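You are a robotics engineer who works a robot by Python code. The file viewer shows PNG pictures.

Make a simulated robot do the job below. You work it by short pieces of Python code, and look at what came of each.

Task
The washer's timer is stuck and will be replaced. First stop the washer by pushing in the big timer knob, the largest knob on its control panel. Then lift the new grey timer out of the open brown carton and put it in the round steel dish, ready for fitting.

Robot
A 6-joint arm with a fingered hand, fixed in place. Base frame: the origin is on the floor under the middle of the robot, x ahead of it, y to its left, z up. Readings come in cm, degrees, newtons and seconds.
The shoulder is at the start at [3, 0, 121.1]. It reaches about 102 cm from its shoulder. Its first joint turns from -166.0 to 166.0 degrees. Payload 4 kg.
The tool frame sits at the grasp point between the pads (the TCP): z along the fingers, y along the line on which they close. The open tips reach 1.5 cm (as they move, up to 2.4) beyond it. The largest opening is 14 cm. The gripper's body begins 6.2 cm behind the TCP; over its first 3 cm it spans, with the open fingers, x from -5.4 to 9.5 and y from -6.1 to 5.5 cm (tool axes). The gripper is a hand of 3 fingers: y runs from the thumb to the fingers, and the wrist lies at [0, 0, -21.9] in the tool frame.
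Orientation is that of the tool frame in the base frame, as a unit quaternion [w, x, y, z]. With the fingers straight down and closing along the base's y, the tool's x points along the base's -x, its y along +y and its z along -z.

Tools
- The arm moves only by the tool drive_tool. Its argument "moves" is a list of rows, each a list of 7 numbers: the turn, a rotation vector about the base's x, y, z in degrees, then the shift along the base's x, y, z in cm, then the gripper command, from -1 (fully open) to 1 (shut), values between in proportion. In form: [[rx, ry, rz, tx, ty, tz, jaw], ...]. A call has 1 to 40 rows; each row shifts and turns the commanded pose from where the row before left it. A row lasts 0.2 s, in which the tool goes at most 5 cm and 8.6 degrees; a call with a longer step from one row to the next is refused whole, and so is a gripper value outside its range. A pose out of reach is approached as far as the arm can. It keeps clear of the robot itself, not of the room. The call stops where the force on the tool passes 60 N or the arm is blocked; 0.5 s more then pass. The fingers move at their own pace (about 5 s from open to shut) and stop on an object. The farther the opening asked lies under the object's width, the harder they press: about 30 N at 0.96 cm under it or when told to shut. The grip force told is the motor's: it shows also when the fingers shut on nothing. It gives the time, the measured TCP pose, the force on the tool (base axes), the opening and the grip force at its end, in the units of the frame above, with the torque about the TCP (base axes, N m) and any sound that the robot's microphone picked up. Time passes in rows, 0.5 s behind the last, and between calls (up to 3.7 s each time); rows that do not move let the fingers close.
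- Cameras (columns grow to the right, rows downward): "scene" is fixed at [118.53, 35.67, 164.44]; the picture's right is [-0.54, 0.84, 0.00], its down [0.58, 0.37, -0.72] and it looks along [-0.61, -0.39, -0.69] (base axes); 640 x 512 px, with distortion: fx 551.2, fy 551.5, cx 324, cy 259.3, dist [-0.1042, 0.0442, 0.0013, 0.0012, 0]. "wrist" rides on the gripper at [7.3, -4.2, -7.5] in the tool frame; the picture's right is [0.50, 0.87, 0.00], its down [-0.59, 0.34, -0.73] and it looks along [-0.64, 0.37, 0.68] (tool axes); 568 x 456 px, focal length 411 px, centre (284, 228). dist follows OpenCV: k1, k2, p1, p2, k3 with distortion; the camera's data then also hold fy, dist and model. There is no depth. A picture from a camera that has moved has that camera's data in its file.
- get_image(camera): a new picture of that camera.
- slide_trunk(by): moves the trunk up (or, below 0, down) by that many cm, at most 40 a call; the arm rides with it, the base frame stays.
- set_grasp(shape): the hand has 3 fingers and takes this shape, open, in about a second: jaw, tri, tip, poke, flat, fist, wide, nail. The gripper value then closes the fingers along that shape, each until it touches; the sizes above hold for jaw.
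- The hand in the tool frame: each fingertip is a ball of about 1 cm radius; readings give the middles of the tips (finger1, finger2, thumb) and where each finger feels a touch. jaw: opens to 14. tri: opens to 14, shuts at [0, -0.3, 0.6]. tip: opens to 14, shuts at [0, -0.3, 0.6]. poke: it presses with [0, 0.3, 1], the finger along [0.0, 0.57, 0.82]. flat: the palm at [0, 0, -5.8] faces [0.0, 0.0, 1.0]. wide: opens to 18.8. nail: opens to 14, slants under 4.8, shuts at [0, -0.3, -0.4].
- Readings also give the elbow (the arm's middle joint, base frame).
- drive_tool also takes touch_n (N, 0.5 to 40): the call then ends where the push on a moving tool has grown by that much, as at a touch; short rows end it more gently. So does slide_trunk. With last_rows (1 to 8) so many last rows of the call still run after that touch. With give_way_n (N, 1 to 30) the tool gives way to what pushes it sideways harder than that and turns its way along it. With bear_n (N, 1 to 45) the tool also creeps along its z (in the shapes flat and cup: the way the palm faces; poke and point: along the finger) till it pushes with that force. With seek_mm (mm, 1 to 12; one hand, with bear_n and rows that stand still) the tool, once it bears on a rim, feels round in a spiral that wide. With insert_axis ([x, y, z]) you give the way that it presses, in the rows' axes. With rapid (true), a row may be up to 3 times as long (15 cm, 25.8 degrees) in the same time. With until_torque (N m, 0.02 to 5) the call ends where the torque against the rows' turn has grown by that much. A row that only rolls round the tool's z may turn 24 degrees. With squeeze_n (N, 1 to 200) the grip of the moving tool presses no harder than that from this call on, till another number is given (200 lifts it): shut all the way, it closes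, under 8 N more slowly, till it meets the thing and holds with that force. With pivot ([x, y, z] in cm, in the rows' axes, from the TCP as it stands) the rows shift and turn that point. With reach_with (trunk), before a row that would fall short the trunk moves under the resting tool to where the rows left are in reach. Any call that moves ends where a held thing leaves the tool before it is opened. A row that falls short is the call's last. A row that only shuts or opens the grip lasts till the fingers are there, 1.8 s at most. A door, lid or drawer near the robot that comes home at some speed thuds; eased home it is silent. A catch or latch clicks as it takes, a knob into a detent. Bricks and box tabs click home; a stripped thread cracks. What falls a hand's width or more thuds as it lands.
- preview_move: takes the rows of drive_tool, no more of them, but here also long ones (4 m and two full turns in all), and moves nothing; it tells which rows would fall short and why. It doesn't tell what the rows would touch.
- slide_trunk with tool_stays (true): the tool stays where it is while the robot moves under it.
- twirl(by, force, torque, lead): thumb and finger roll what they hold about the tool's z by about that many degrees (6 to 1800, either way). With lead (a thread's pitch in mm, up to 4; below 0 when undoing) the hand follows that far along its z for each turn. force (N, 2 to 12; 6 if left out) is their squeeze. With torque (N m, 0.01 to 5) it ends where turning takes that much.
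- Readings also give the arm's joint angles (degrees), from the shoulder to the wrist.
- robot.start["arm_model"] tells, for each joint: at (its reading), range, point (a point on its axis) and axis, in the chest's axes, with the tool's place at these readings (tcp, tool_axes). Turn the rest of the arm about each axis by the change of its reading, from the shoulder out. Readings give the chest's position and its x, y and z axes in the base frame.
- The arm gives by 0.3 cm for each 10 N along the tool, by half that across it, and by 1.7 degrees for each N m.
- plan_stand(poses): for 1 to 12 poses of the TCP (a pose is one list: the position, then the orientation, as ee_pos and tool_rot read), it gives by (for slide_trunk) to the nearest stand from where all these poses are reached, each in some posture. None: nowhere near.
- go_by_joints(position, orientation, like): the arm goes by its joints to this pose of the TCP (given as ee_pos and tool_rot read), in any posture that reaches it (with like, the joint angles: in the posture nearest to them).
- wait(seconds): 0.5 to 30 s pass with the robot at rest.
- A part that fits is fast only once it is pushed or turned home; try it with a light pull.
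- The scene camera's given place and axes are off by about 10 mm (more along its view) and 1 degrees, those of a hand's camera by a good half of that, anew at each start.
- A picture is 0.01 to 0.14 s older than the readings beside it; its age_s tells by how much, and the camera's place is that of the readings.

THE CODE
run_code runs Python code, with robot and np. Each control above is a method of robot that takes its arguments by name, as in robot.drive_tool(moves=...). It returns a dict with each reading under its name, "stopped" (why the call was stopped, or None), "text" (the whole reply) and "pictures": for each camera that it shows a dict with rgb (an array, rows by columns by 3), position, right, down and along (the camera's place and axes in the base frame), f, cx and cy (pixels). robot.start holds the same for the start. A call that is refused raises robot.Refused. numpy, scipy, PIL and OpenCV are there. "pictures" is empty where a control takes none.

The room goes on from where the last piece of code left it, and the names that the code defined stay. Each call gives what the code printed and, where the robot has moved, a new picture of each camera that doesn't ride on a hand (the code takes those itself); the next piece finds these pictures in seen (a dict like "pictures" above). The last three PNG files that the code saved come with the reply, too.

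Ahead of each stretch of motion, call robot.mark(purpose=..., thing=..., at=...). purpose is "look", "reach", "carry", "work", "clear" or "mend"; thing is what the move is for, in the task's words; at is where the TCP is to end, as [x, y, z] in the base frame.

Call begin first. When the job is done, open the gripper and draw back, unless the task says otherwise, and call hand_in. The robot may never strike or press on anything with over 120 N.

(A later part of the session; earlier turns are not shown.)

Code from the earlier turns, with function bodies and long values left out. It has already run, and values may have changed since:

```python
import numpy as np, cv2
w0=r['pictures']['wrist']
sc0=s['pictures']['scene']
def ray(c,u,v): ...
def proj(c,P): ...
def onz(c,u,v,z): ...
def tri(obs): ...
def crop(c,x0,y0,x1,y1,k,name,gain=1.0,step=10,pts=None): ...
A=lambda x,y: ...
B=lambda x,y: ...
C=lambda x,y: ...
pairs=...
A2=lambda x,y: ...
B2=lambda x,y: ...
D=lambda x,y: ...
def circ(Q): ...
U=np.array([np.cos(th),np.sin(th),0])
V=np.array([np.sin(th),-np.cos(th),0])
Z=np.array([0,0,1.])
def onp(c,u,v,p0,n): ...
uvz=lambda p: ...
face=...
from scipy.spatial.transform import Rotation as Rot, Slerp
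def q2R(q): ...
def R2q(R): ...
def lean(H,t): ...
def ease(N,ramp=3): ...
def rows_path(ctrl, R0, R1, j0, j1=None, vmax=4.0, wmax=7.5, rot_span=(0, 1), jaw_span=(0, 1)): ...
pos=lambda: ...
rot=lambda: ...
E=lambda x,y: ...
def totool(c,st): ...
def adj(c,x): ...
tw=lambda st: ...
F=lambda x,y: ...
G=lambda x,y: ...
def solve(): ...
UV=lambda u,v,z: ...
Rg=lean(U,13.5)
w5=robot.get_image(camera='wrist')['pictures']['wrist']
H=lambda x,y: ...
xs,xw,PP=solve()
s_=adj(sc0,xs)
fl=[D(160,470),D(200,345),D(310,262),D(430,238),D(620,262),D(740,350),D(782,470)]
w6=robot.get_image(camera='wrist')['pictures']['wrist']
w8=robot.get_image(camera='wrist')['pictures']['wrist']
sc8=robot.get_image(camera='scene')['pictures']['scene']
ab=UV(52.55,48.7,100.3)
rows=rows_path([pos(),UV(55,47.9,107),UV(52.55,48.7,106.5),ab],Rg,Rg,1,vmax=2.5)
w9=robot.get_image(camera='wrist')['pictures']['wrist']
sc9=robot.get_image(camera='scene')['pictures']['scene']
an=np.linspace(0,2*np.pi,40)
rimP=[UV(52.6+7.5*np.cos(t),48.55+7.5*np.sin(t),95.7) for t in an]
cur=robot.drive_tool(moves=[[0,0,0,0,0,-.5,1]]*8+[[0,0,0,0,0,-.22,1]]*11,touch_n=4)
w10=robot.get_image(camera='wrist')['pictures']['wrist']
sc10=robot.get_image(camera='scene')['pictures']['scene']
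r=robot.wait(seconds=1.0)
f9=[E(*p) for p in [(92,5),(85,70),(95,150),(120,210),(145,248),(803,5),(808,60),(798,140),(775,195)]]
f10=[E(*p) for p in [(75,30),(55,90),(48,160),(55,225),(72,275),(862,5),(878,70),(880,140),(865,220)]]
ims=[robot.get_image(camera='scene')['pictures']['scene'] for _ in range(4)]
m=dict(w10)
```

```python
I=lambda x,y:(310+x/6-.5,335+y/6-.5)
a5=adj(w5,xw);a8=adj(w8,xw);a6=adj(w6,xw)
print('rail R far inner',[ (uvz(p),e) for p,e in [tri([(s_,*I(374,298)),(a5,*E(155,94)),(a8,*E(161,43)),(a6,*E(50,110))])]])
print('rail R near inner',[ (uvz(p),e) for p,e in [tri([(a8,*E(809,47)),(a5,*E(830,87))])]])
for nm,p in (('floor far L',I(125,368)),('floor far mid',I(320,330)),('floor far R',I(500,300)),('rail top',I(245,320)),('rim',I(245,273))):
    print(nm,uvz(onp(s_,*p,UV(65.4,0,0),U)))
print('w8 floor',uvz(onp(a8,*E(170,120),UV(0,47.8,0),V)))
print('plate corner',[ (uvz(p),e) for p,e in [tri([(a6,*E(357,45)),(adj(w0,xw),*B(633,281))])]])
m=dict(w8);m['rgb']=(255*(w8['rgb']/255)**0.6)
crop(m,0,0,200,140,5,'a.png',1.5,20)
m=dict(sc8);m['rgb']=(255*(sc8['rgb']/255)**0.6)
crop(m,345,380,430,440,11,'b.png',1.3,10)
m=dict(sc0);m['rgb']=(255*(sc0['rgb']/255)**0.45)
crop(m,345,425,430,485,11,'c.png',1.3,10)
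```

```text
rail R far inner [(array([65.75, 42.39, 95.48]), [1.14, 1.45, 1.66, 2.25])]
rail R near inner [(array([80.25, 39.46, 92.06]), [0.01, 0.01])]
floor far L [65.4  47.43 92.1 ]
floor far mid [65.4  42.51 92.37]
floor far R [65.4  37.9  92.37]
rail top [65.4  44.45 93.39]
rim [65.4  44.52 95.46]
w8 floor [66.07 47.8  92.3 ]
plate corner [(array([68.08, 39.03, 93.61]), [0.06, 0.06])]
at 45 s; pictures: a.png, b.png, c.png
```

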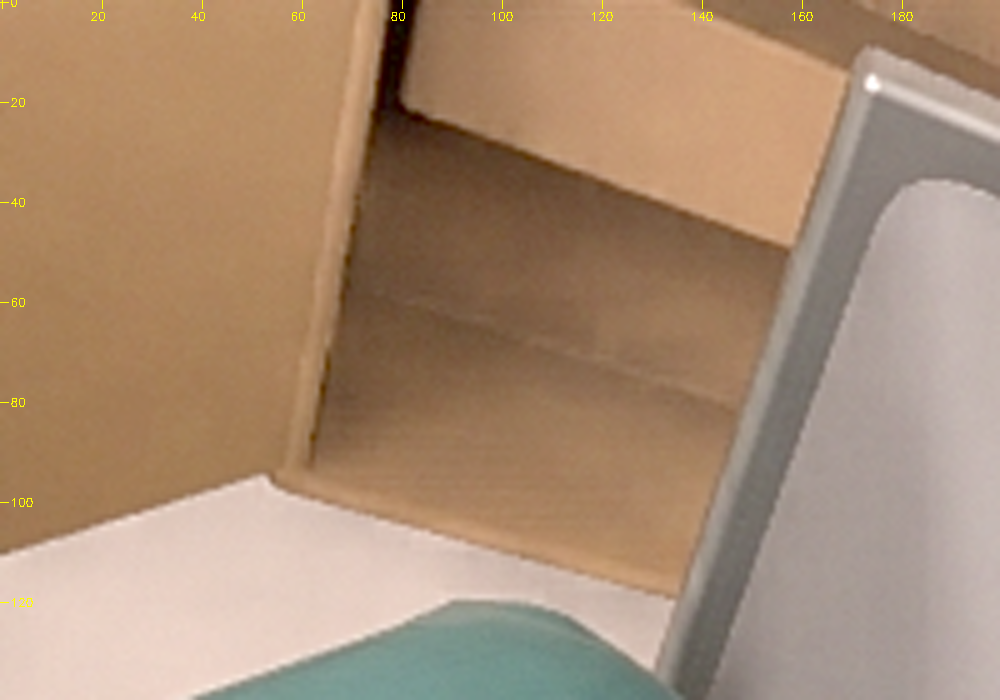

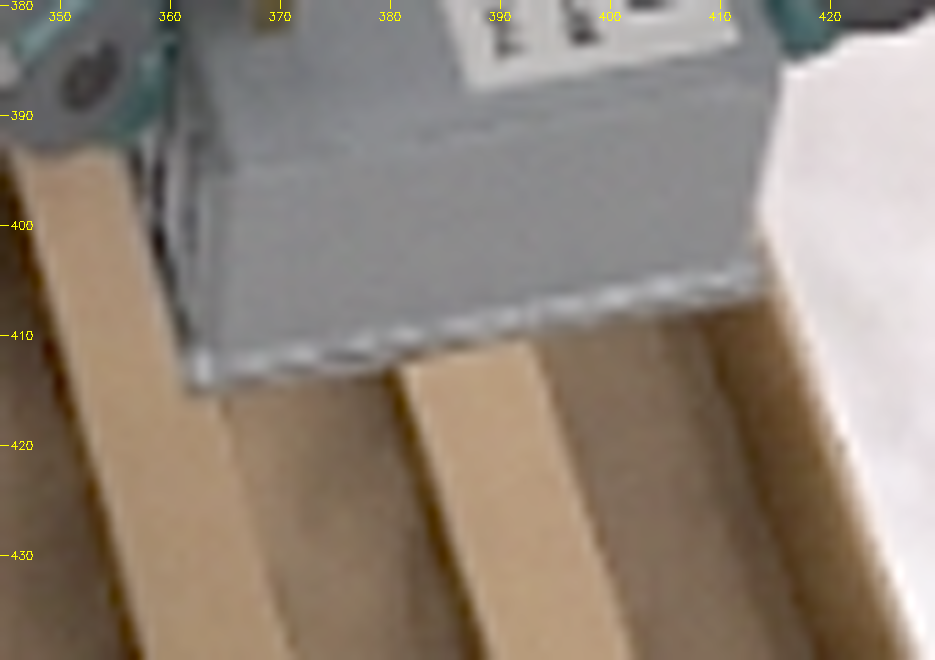

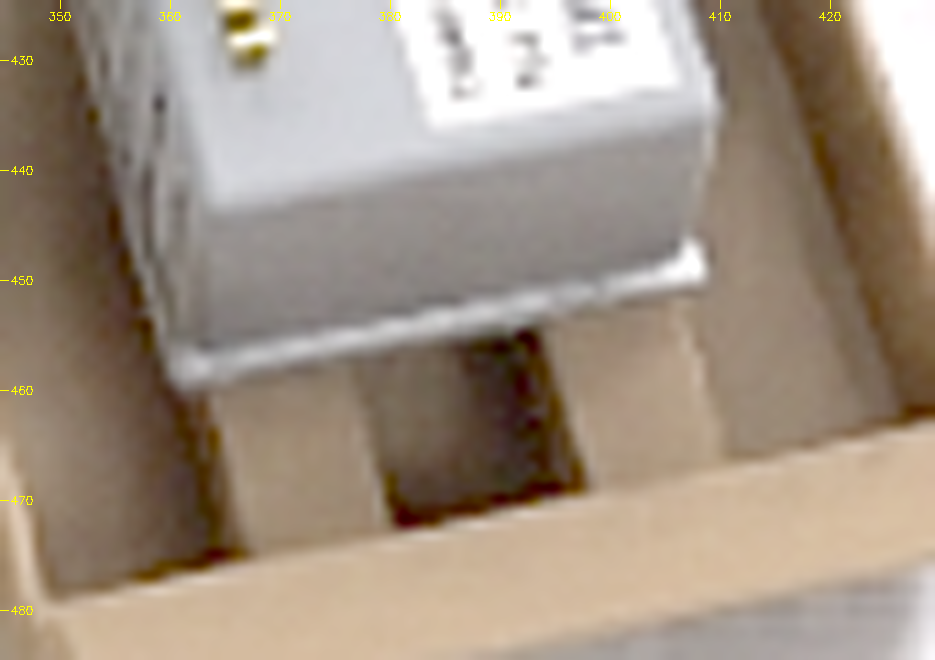

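```python
robot.mark(purpose='carry',thing='new grey timer',at=(pos()-[0,0,.6]).tolist())
cur=robot.drive_tool(moves=[[0,0,0,0,0,-.14,1]]*14+[[0,0,0,0,0,-.12,1]]+[[0,0,0,0,0,0,1]]*3,touch_n=4,last_rows=4);print(cur['text'])
w11=robot.get_image(camera='wrist')['pictures']['wrist'];st11=cur
sc11=robot.get_image(camera='scene')['pictures']['scene']
crop(w11,0,0,568,456,2,'a.png',1.4,40)
m=dict(sc11);m['rgb']=(255*(sc11['rgb']/255)**0.55)
crop(m,255,290,365,370,9,'b.png',1.3)
print(uvz(pos()),[uvz(p) for p in tw(cur)])
```

```text
t: 47.0
ee_pos: [71.64, 1.41, 97.21]
tool_rot: [0.045, 0.387, 0.915, 0.108]
force: [0.0, -1.5, 1.2]
mean force: [-0.05, -0.78, 1.41]
torque: [-0.03, -0.04, -0.02]
gripper_width: 6.9
gripper_force: 19.9
shape: jaw
fingertips: [[4.13, 2.45, 0.52], [-3.74, 2.11, 0.49], [0.04, -4.33, 0.48]]
touch: [[3.57, 2.43, 0.52], [-2.9, 2.08, 0.56], [-0.02, -3.62, 0.73]]
joint angles: [1.9, 56.2, 0.0, 132.6, 9.9, 80.7, -46.8]
elbow: [33.2, -0.76, 141.39]
joints allow a turn about the tool's z of: [220.0, -120.0]
a touch in row 3; it went on from row 15
trunk travel left (down, up): [-21.0, 38.0]
chest position: [0.1, -0.11, 121.05]
chest axes: [[1.0, 0.0, -0.0002], [0.0, 1.0, 0.0], [0.0002, 0.0, 1.0]]
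[52.6  48.66 97.21] [array([55.08, 44.52, 97.28]), array([54.78, 52.39, 97.22]), array([48.5 , 48.64, 95.74])]
at 47 s; pictures: scene, a.png, b.png
```

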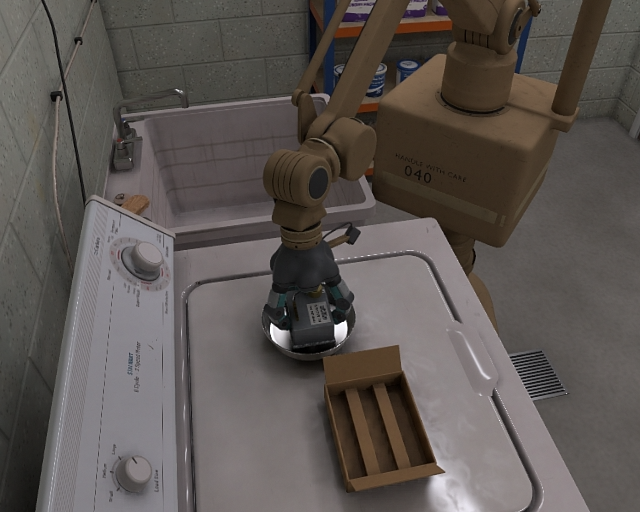

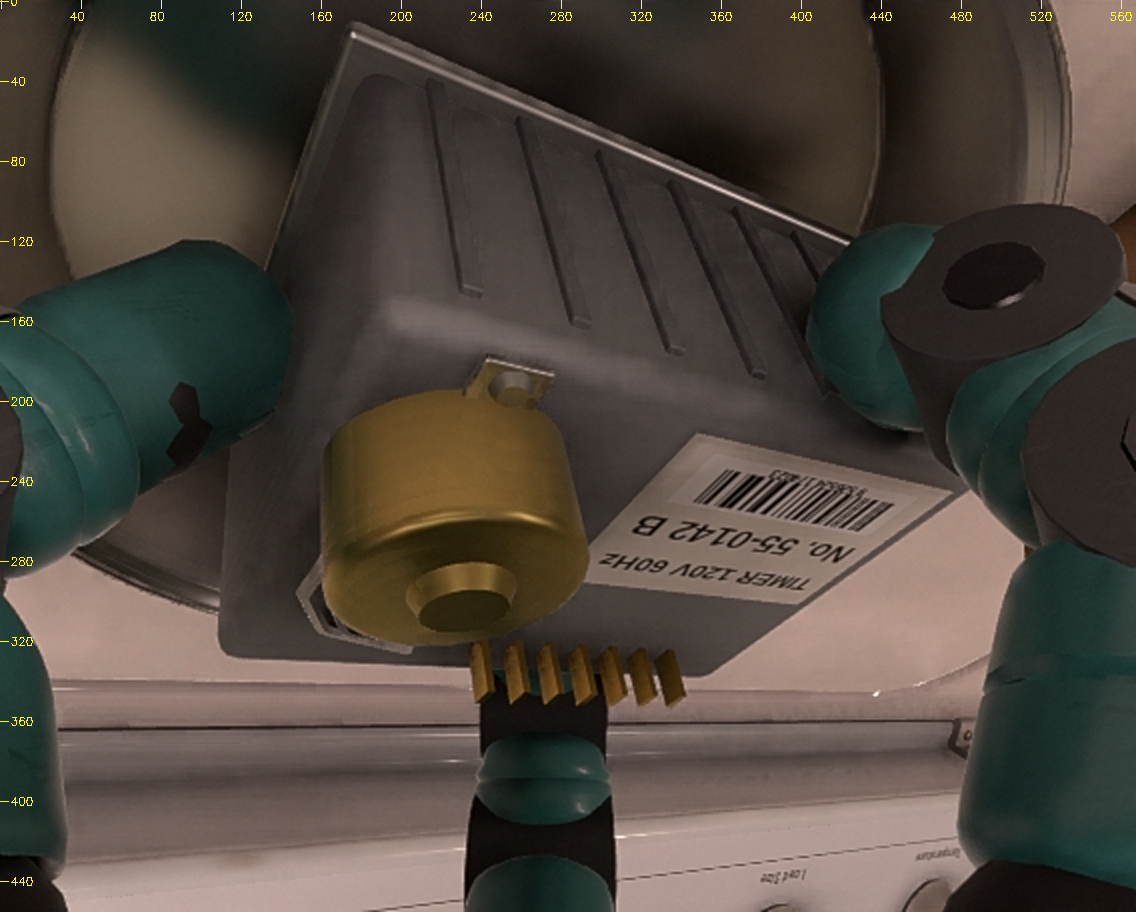

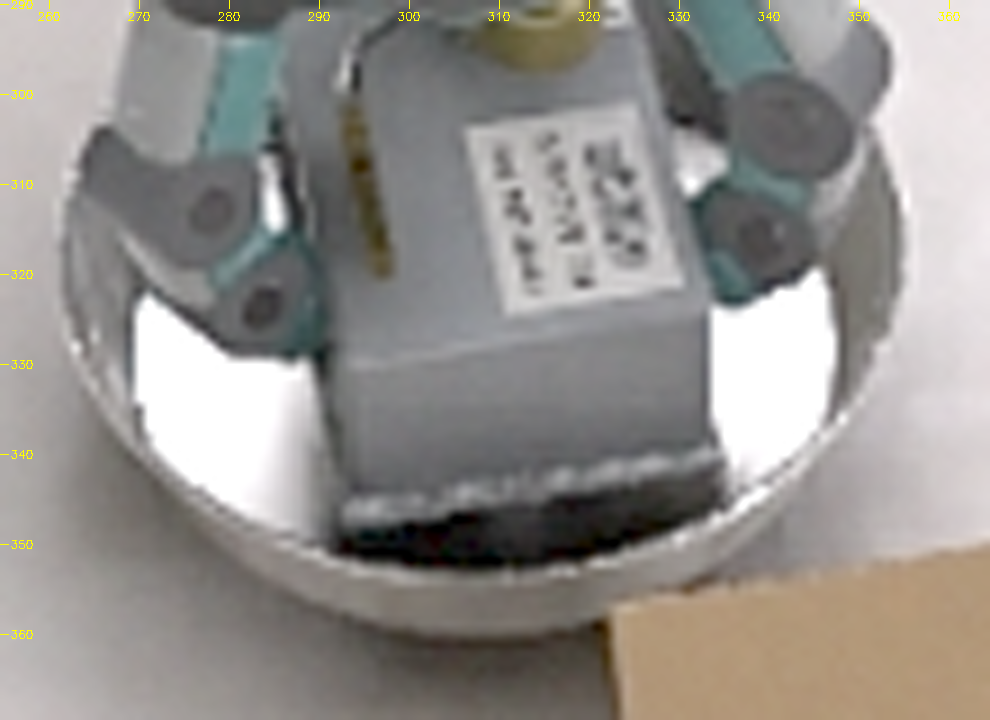

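```python
robot.mark(purpose='clear',thing='new grey timer',at=(pos()+[0,0,14]-3*U).tolist())
cur=robot.drive_tool(moves=[[0,0,0,0,0,0,1-o/7] for o in (7.0,7.4,7.8,8.2,8.6,9.0,9.4,9.7)]);print(cur['text'])
w12=robot.get_image(camera='wrist')['pictures']['wrist'];st12=cur
sc12=robot.get_image(camera='scene')['pictures']['scene']
crop(w12,0,0,568,456,2,'a.png',1.4,40)
crop(sc12,240,240,380,380,7,'b.png',1.6,pts=proj(s_,rimP))
```

```text
t: 50.8
ee_pos: [71.68, 1.42, 97.25]
tool_rot: [0.045, 0.387, 0.915, 0.108]
force: [0.1, 0.0, -0.2]
mean force: [-0.11, 0.0, -0.15]
torque: [-0.02, -0.03, -0.02]
gripper_width: 9.53
gripper_force: 0.0
shape: jaw
fingertips: [[5.27, 2.98, 0.46], [-5.07, 2.89, 0.64], [-0.02, -5.78, 0.53]]
joint angles: [1.9, 56.2, 0.0, 132.5, 9.9, 80.7, -46.8]
elbow: [33.2, -0.76, 141.39]
joints allow a turn about the tool's z of: [220.0, -120.0]
trunk travel left (down, up): [-21.0, 38.0]
chest position: [0.11, -0.1, 121.05]
chest axes: [[1.0, 0.0, -0.0003], [0.0, 1.0, -0.0001], [0.0003, 0.0001, 1.0]]
at 51 s; pictures: scene, a.png, b.png
```

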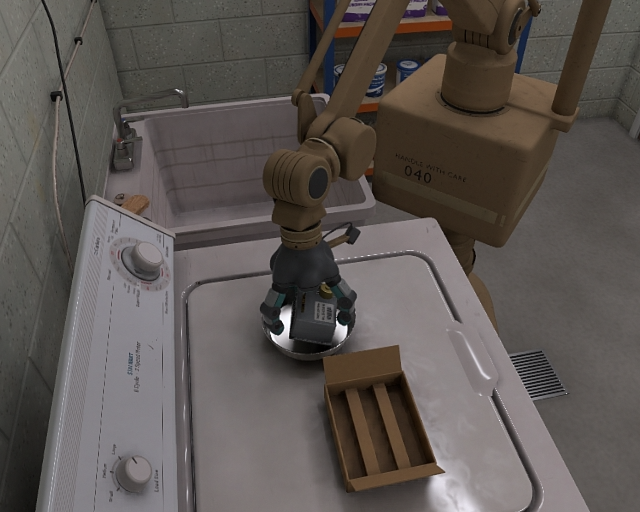

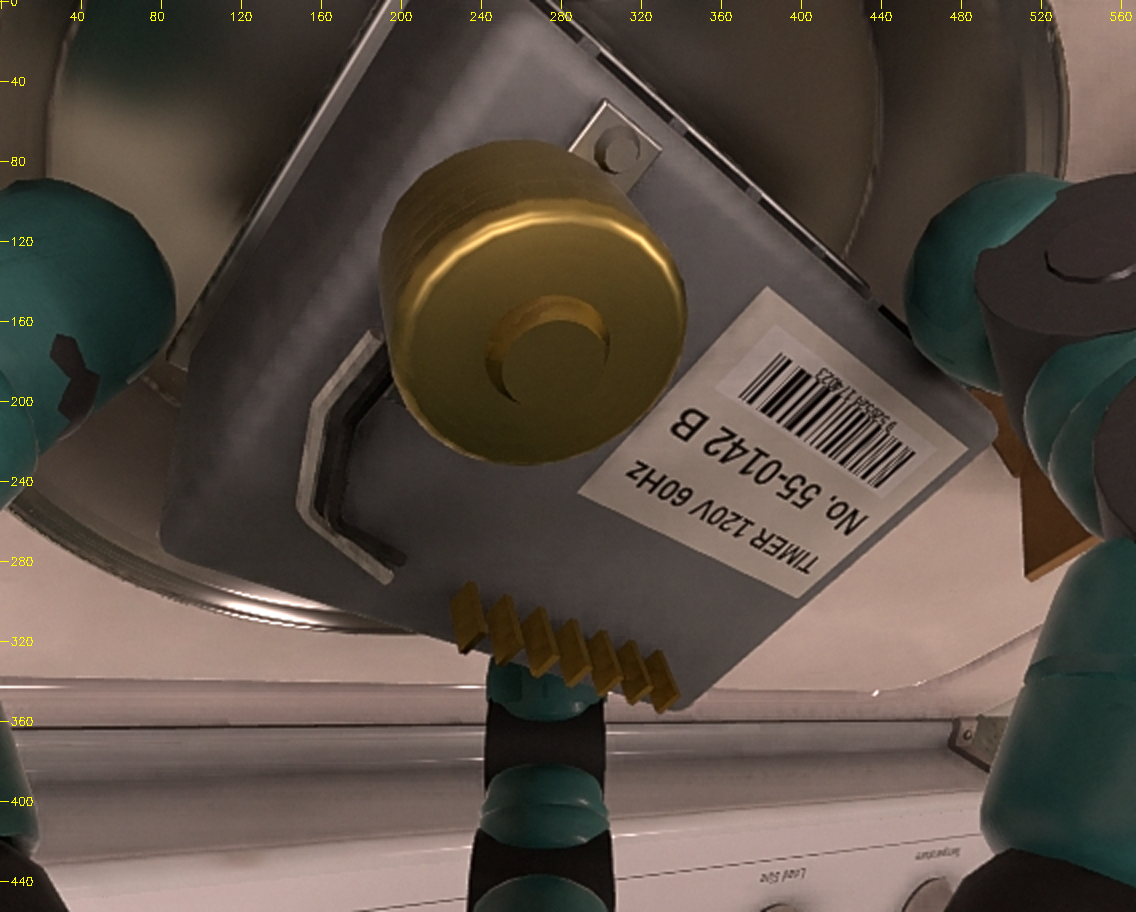

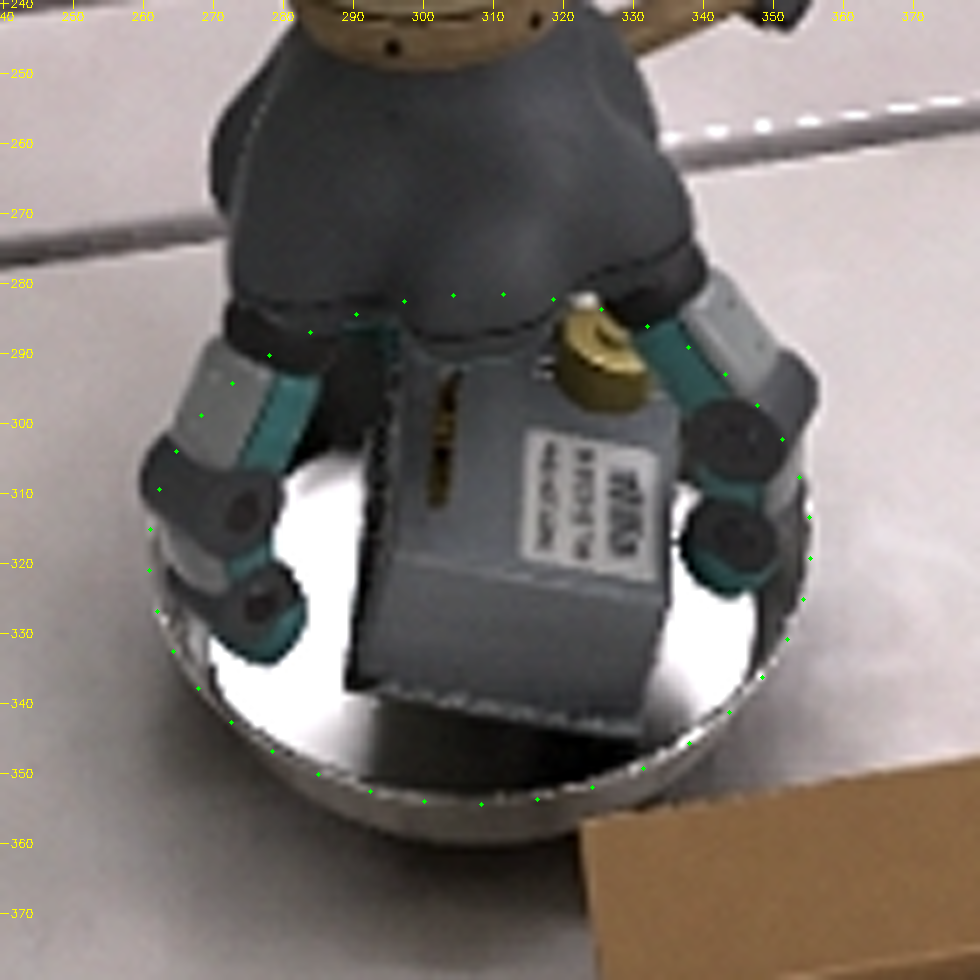

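```python
J=lambda x,y:(240+x/7-.5,240+y/7-.5)
a12=adj(w12,xw)
cor={'label far R':(J(657,449),E(767,287)),'label near R':(J(654,579),E(967,446)),'label near L':(J(521,558),E(796,598)),'label far L':(J(528,431),E(578,493)),'timer top near L':(J(385,553),E(688,708)),'timer top near R':(J(670,602),E(997,430)),'timer top far L':(J(400,330),E(162,548))}
Qn=[];Qo=[]
for k,(a_,b_) in cor.items():
    p,e=tri([(s_,*a_),(a12,*b_)]);print(k,uvz(p),e);Qn.append(p);Qo.append(PP[k])
Qn=np.array(Qn);Qo=np.array(Qo)
Rt,rs=Rot.align_vectors(Qn-Qn.mean(0),Qo-Qo.mean(0));upT=Rt.apply(Z);print('up',uvz(upT),'tilt',np.degrees(np.arccos(upT[2])),rs)
def dist_timer(p):
    q=Rt.inv().apply(p-Qn.mean(0))+Qo.mean(0);q=np.array([q@U,q@V,q[2]])
    return round(float(np.linalg.norm(np.maximum(0,np.maximum([68.3,39.1,93.5]-q,q-[76.45,45.4,97.65])))-1),2)
for h in (0,1,2,3,4,6):
    print(h,[dist_timer(p+h*Z) for p in tw(cur)],[dist_timer(p+h*UV(-.15,-.15,1)) for p in tw(cur)])
print([uvz(Rt.apply(UV(u,v,93.5)-Qo.mean(0))+Qn.mean(0)) for u in (68.1,76.55) for v in (38.95,45.55)])
```

```text
label far R [52.68 44.57 97.89] [0.08, 0.08]
label near R [56.69 45.43 98.33] [0.07, 0.07]
label near L [56.06 48.25 98.96] [0.1, 0.1]
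label far L [52.07 47.39 98.47] [0.09, 0.09]
timer top near L [55.93 51.03 99.48] [0.05, 0.05]
timer top near R [57.21 45.2  98.12] [0.08, 0.08]
timer top far L [48.28 49.68 98.25] [0.09, 0.09]
up [-0.1  -0.22  0.97] tilt 14.195263593867399 0.2998213461052872
0 [0.41, 1.13, 0.49] [0.41, 1.13, 0.49]
1 [0.39, 1.33, 0.35] [0.51, 1.22, 0.52]
2 [0.93, 1.53, 0.2] [1.14, 1.3, 0.55]
3 [1.74, 1.73, 0.08] [1.99, 1.4, 0.63]
4 [2.63, 2.14, 0.53] [2.92, 1.78, 1.15]
6 [4.52, 3.53, 2.23] [4.88, 3.24, 2.84]
[array([49.7 , 44.27, 93.09]), array([48.26, 50.58, 94.38]), array([57.9 , 45.88, 94.34]), array([56.46, 52.19, 95.63])]
at 51 s; pictures: none, as the robot has not moved
```

```python
p0=pos();end=p0+UV(-7,-6,19)
rows=rows_path([p0,p0+9*UV(-.13,-.17,1),end],Rg,Rg,1-9.7/7,-1,vmax=2.5,jaw_span=(0.05,.6))
robot.mark(purpose='clear',thing='new grey timer',at=end.tolist())
cur=robot.drive_tool(moves=rows);print(cur['text'])
w13=robot.get_image(camera='wrist')['pictures']['wrist']
sc13=robot.get_image(camera='scene')['pictures']['scene']
crop(w13,0,0,568,456,2,'a.png',1.4,40)
crop(sc13,240,260,460,500,4,'b.png',1.5,20,pts=list(proj(s_,rimP))+[pairs[k][0] for k in pairs if 'flap' in k or 'rim' in k]+[v[0] for v in cor.values()])
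crop(sc13,80,190,200,310,8,'c.png',1.3,pts=face)
```

```text
t: 53.6
ee_pos: [62.54, 0.81, 116.05]
tool_rot: [0.045, 0.387, 0.915, 0.108]
force: [-0.5, -0.8, 0.1]
torque: [-0.01, 0.01, 0.0]
gripper_width: 13.99
gripper_force: 0.0
shape: jaw
fingertips: [[6.97, 3.96, 0.68], [-6.96, 3.96, 0.59], [-0.12, -8.09, 0.45]]
joint angles: [2.8, 26.8, 0.0, 118.7, 10.1, 80.9, -47.7]
elbow: [19.36, -0.9, 153.62]
joints allow a turn about the tool's z of: [220.0, -120.0]
trunk travel left (down, up): [-21.0, 38.0]
chest position: [0.11, -0.1, 121.05]
chest axes: [[1.0, 0.0, -0.0003], [0.0, 1.0, -0.0001], [0.0003, 0.0001, 1.0]]
at 54 s; pictures: scene, a.png, b.png, c.png
```

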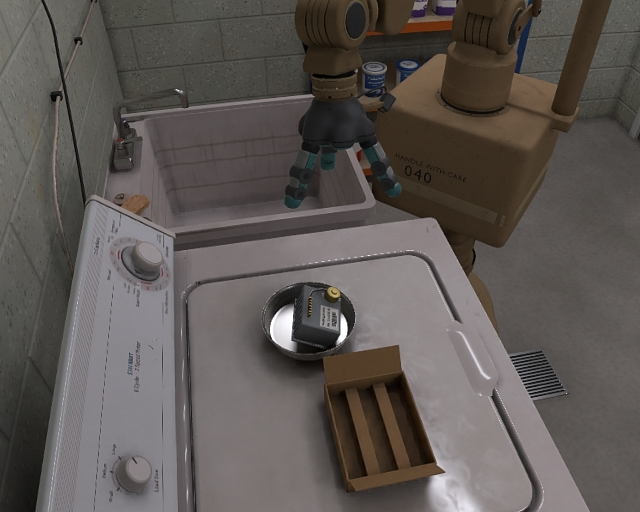

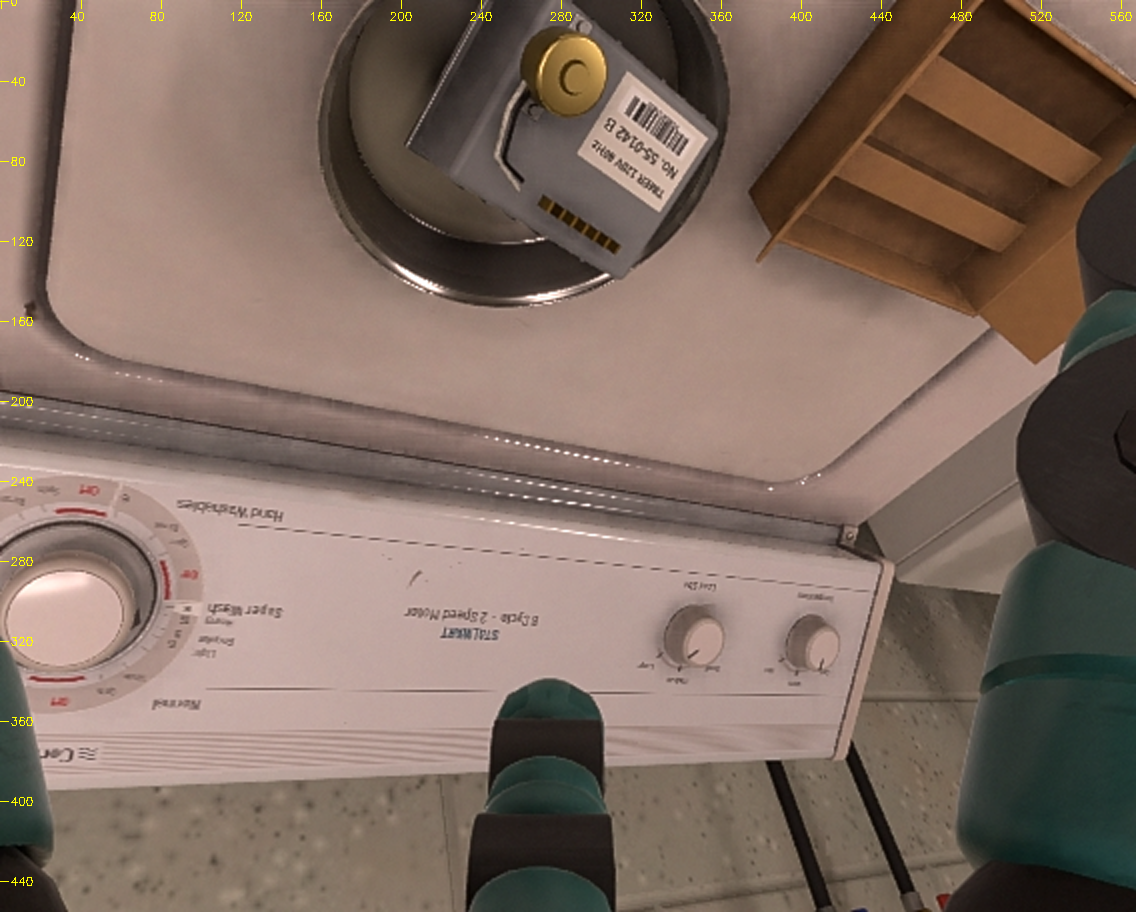

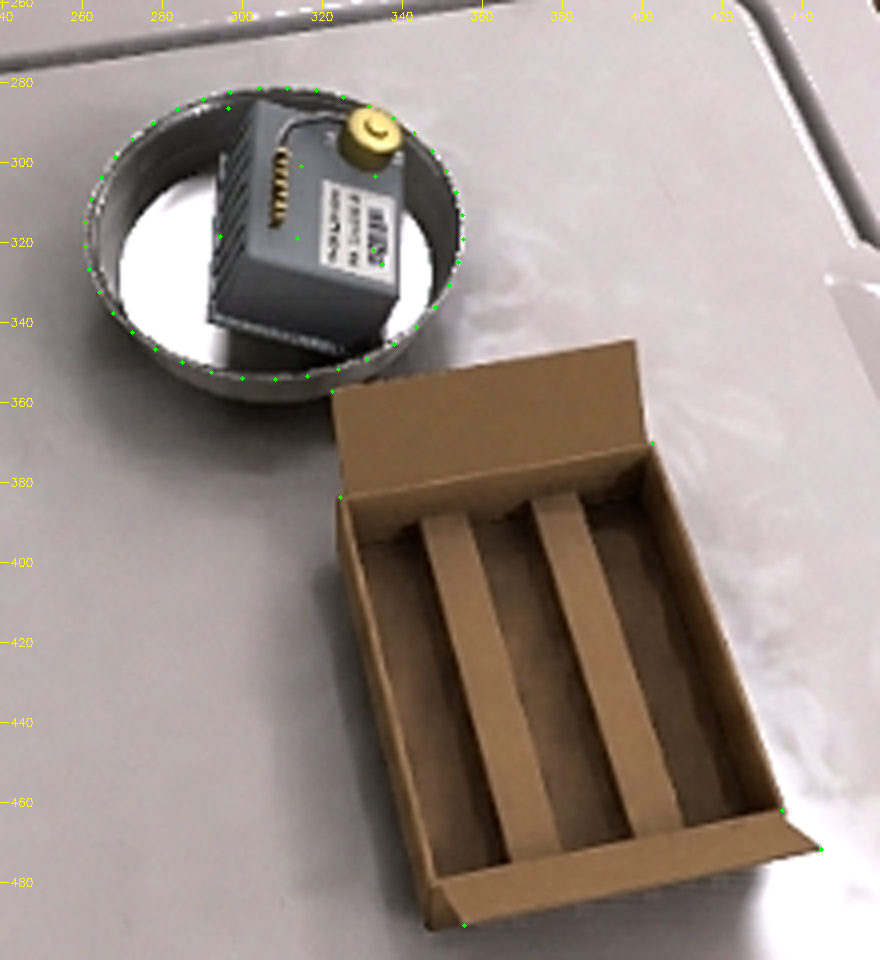

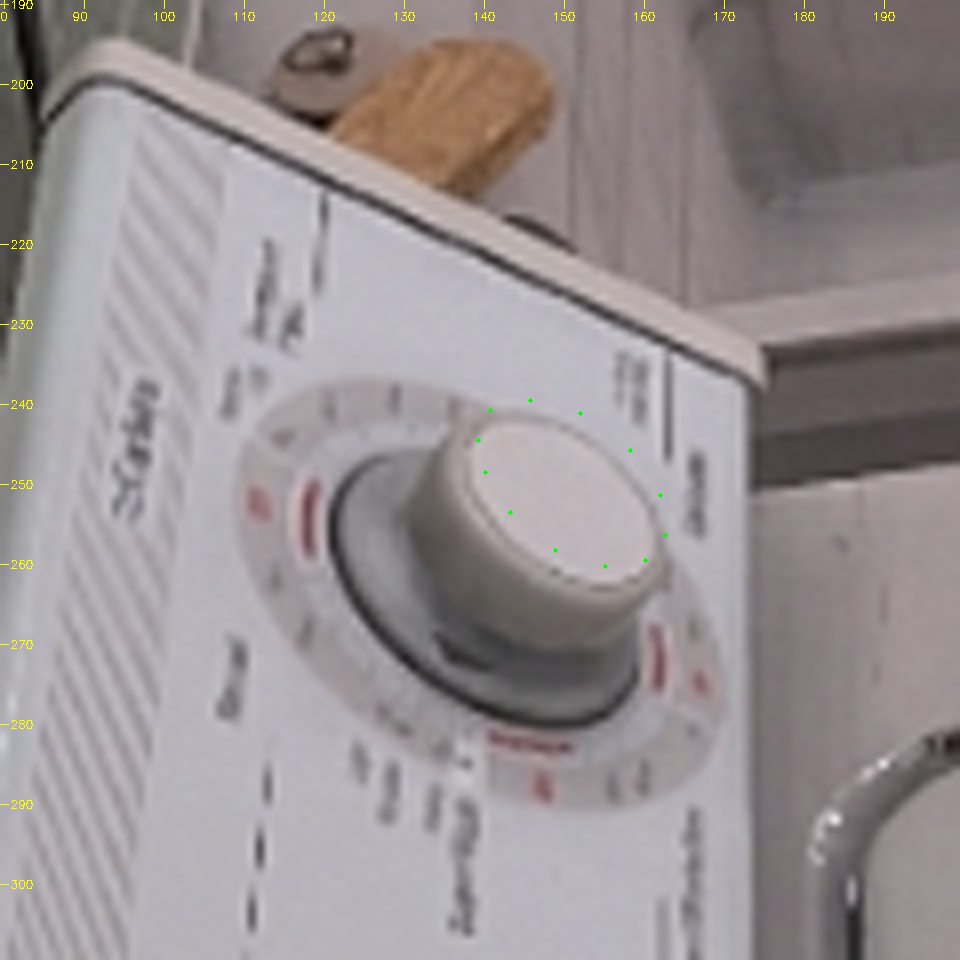

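```python
r=robot.wait(seconds=2);print(r.get('heard'),r['t'])
w14=robot.get_image(camera='wrist')['pictures']['wrist'];sc14=robot.get_image(camera='scene')['pictures']['scene']
g_=lambda c:cv2.cvtColor(c['rgb'],cv2.COLOR_RGB2GRAY)
p=np.float32([E(625,72),E(705,143),E(660,211),E(578,152)]).reshape(-1,1,2)
q,_,_=cv2.calcOpticalFlowPyrLK(g_(w13),g_(w14),p,None);print('shift px',(q-p).round(2).reshape(-1,2))
L=lambda x,y:(240+x/4-.5,260+y/4-.5)
c2={'label far R':(L(394,197),E(625,72)),'label near R':(L(391,280),E(705,143)),'label near L':(L(318,264),E(660,211)),'label far L':(L(324,181),E(578,152)),'timer top near L':(L(245,252),E(621,277)),'timer top near R':(L(399,292),E(717,133)),'timer top far L':(L(258,100),E(454,178))}
Qn=np.array([tri([(s_,*a_),(adj(w13,xw),*b_)])[0] for a_,b_ in c2.values()]);Qo=np.array([PP[k] for k in c2])
Rt,rs=Rot.align_vectors(Qn-Qn.mean(0),Qo-Qo.mean(0));print('tilt',np.degrees(np.arccos(Rt.apply(Z)[2])),rs)
for u in (68.1,76.55):
    for v in (38.95,45.55):
        c=uvz(Rt.apply(UV(u,v,93.5)-Qo.mean(0))+Qn.mean(0));print(c,round(np.hypot(c[0]-52.7,c[1]-48.7),1))
crop(sc14,250,270,370,370,8,'a.png',1.4)
```

```text
None 55.6
shift px [[ 0.59 -0.24]
 [ 0.57 -0.07]
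 [ 0.52 -0.01]
 [ 0.49  0.02]]
tilt 20.874337516858947 0.34016468695741425
[49.66 44.07 93.2 ] 5.5
[48.3  50.09 95.55] 4.6
[57.91 45.92 93.25] 5.9
[56.54 51.94 95.6 ] 5.0
at 56 s; pictures: scene, a.png
```

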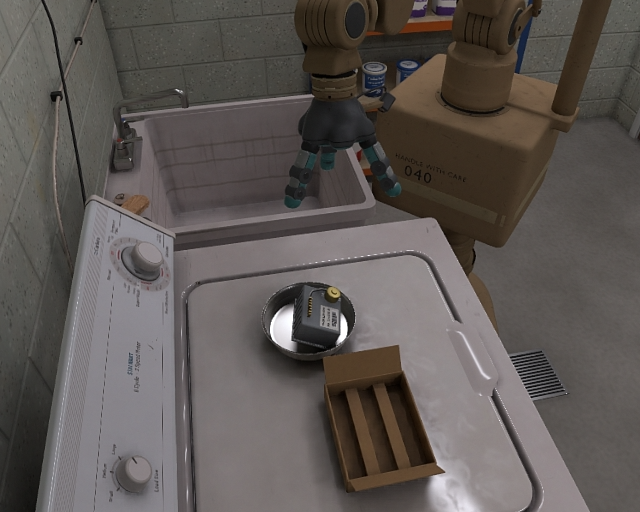

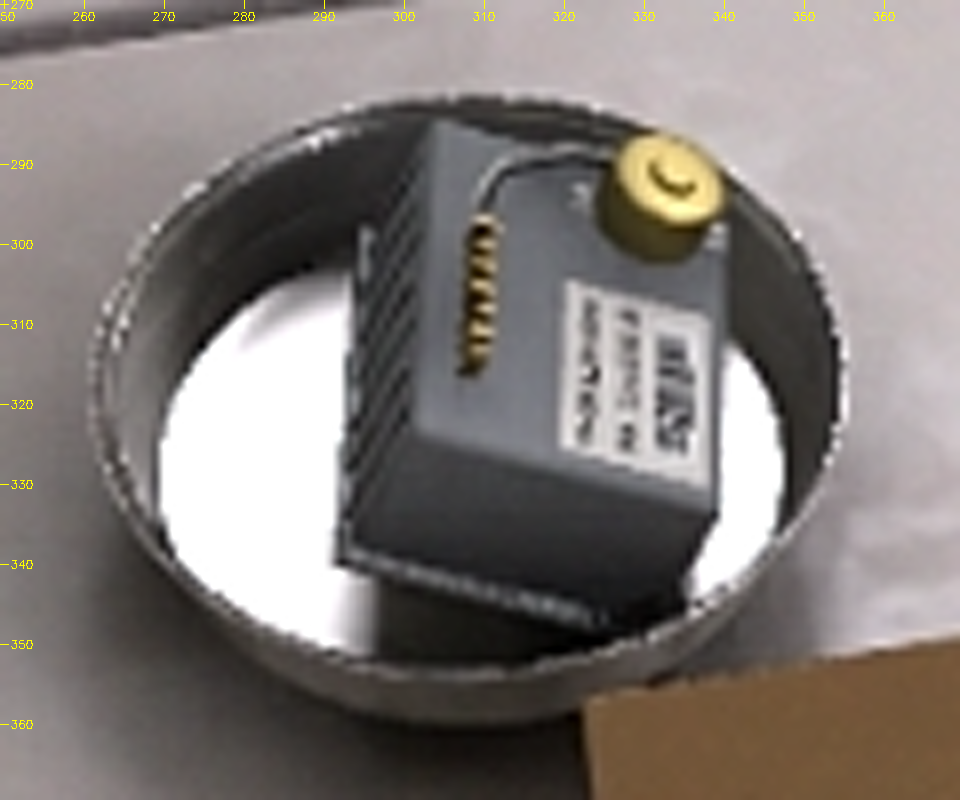

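Request:
hand_in()

```text
Handed in.
```

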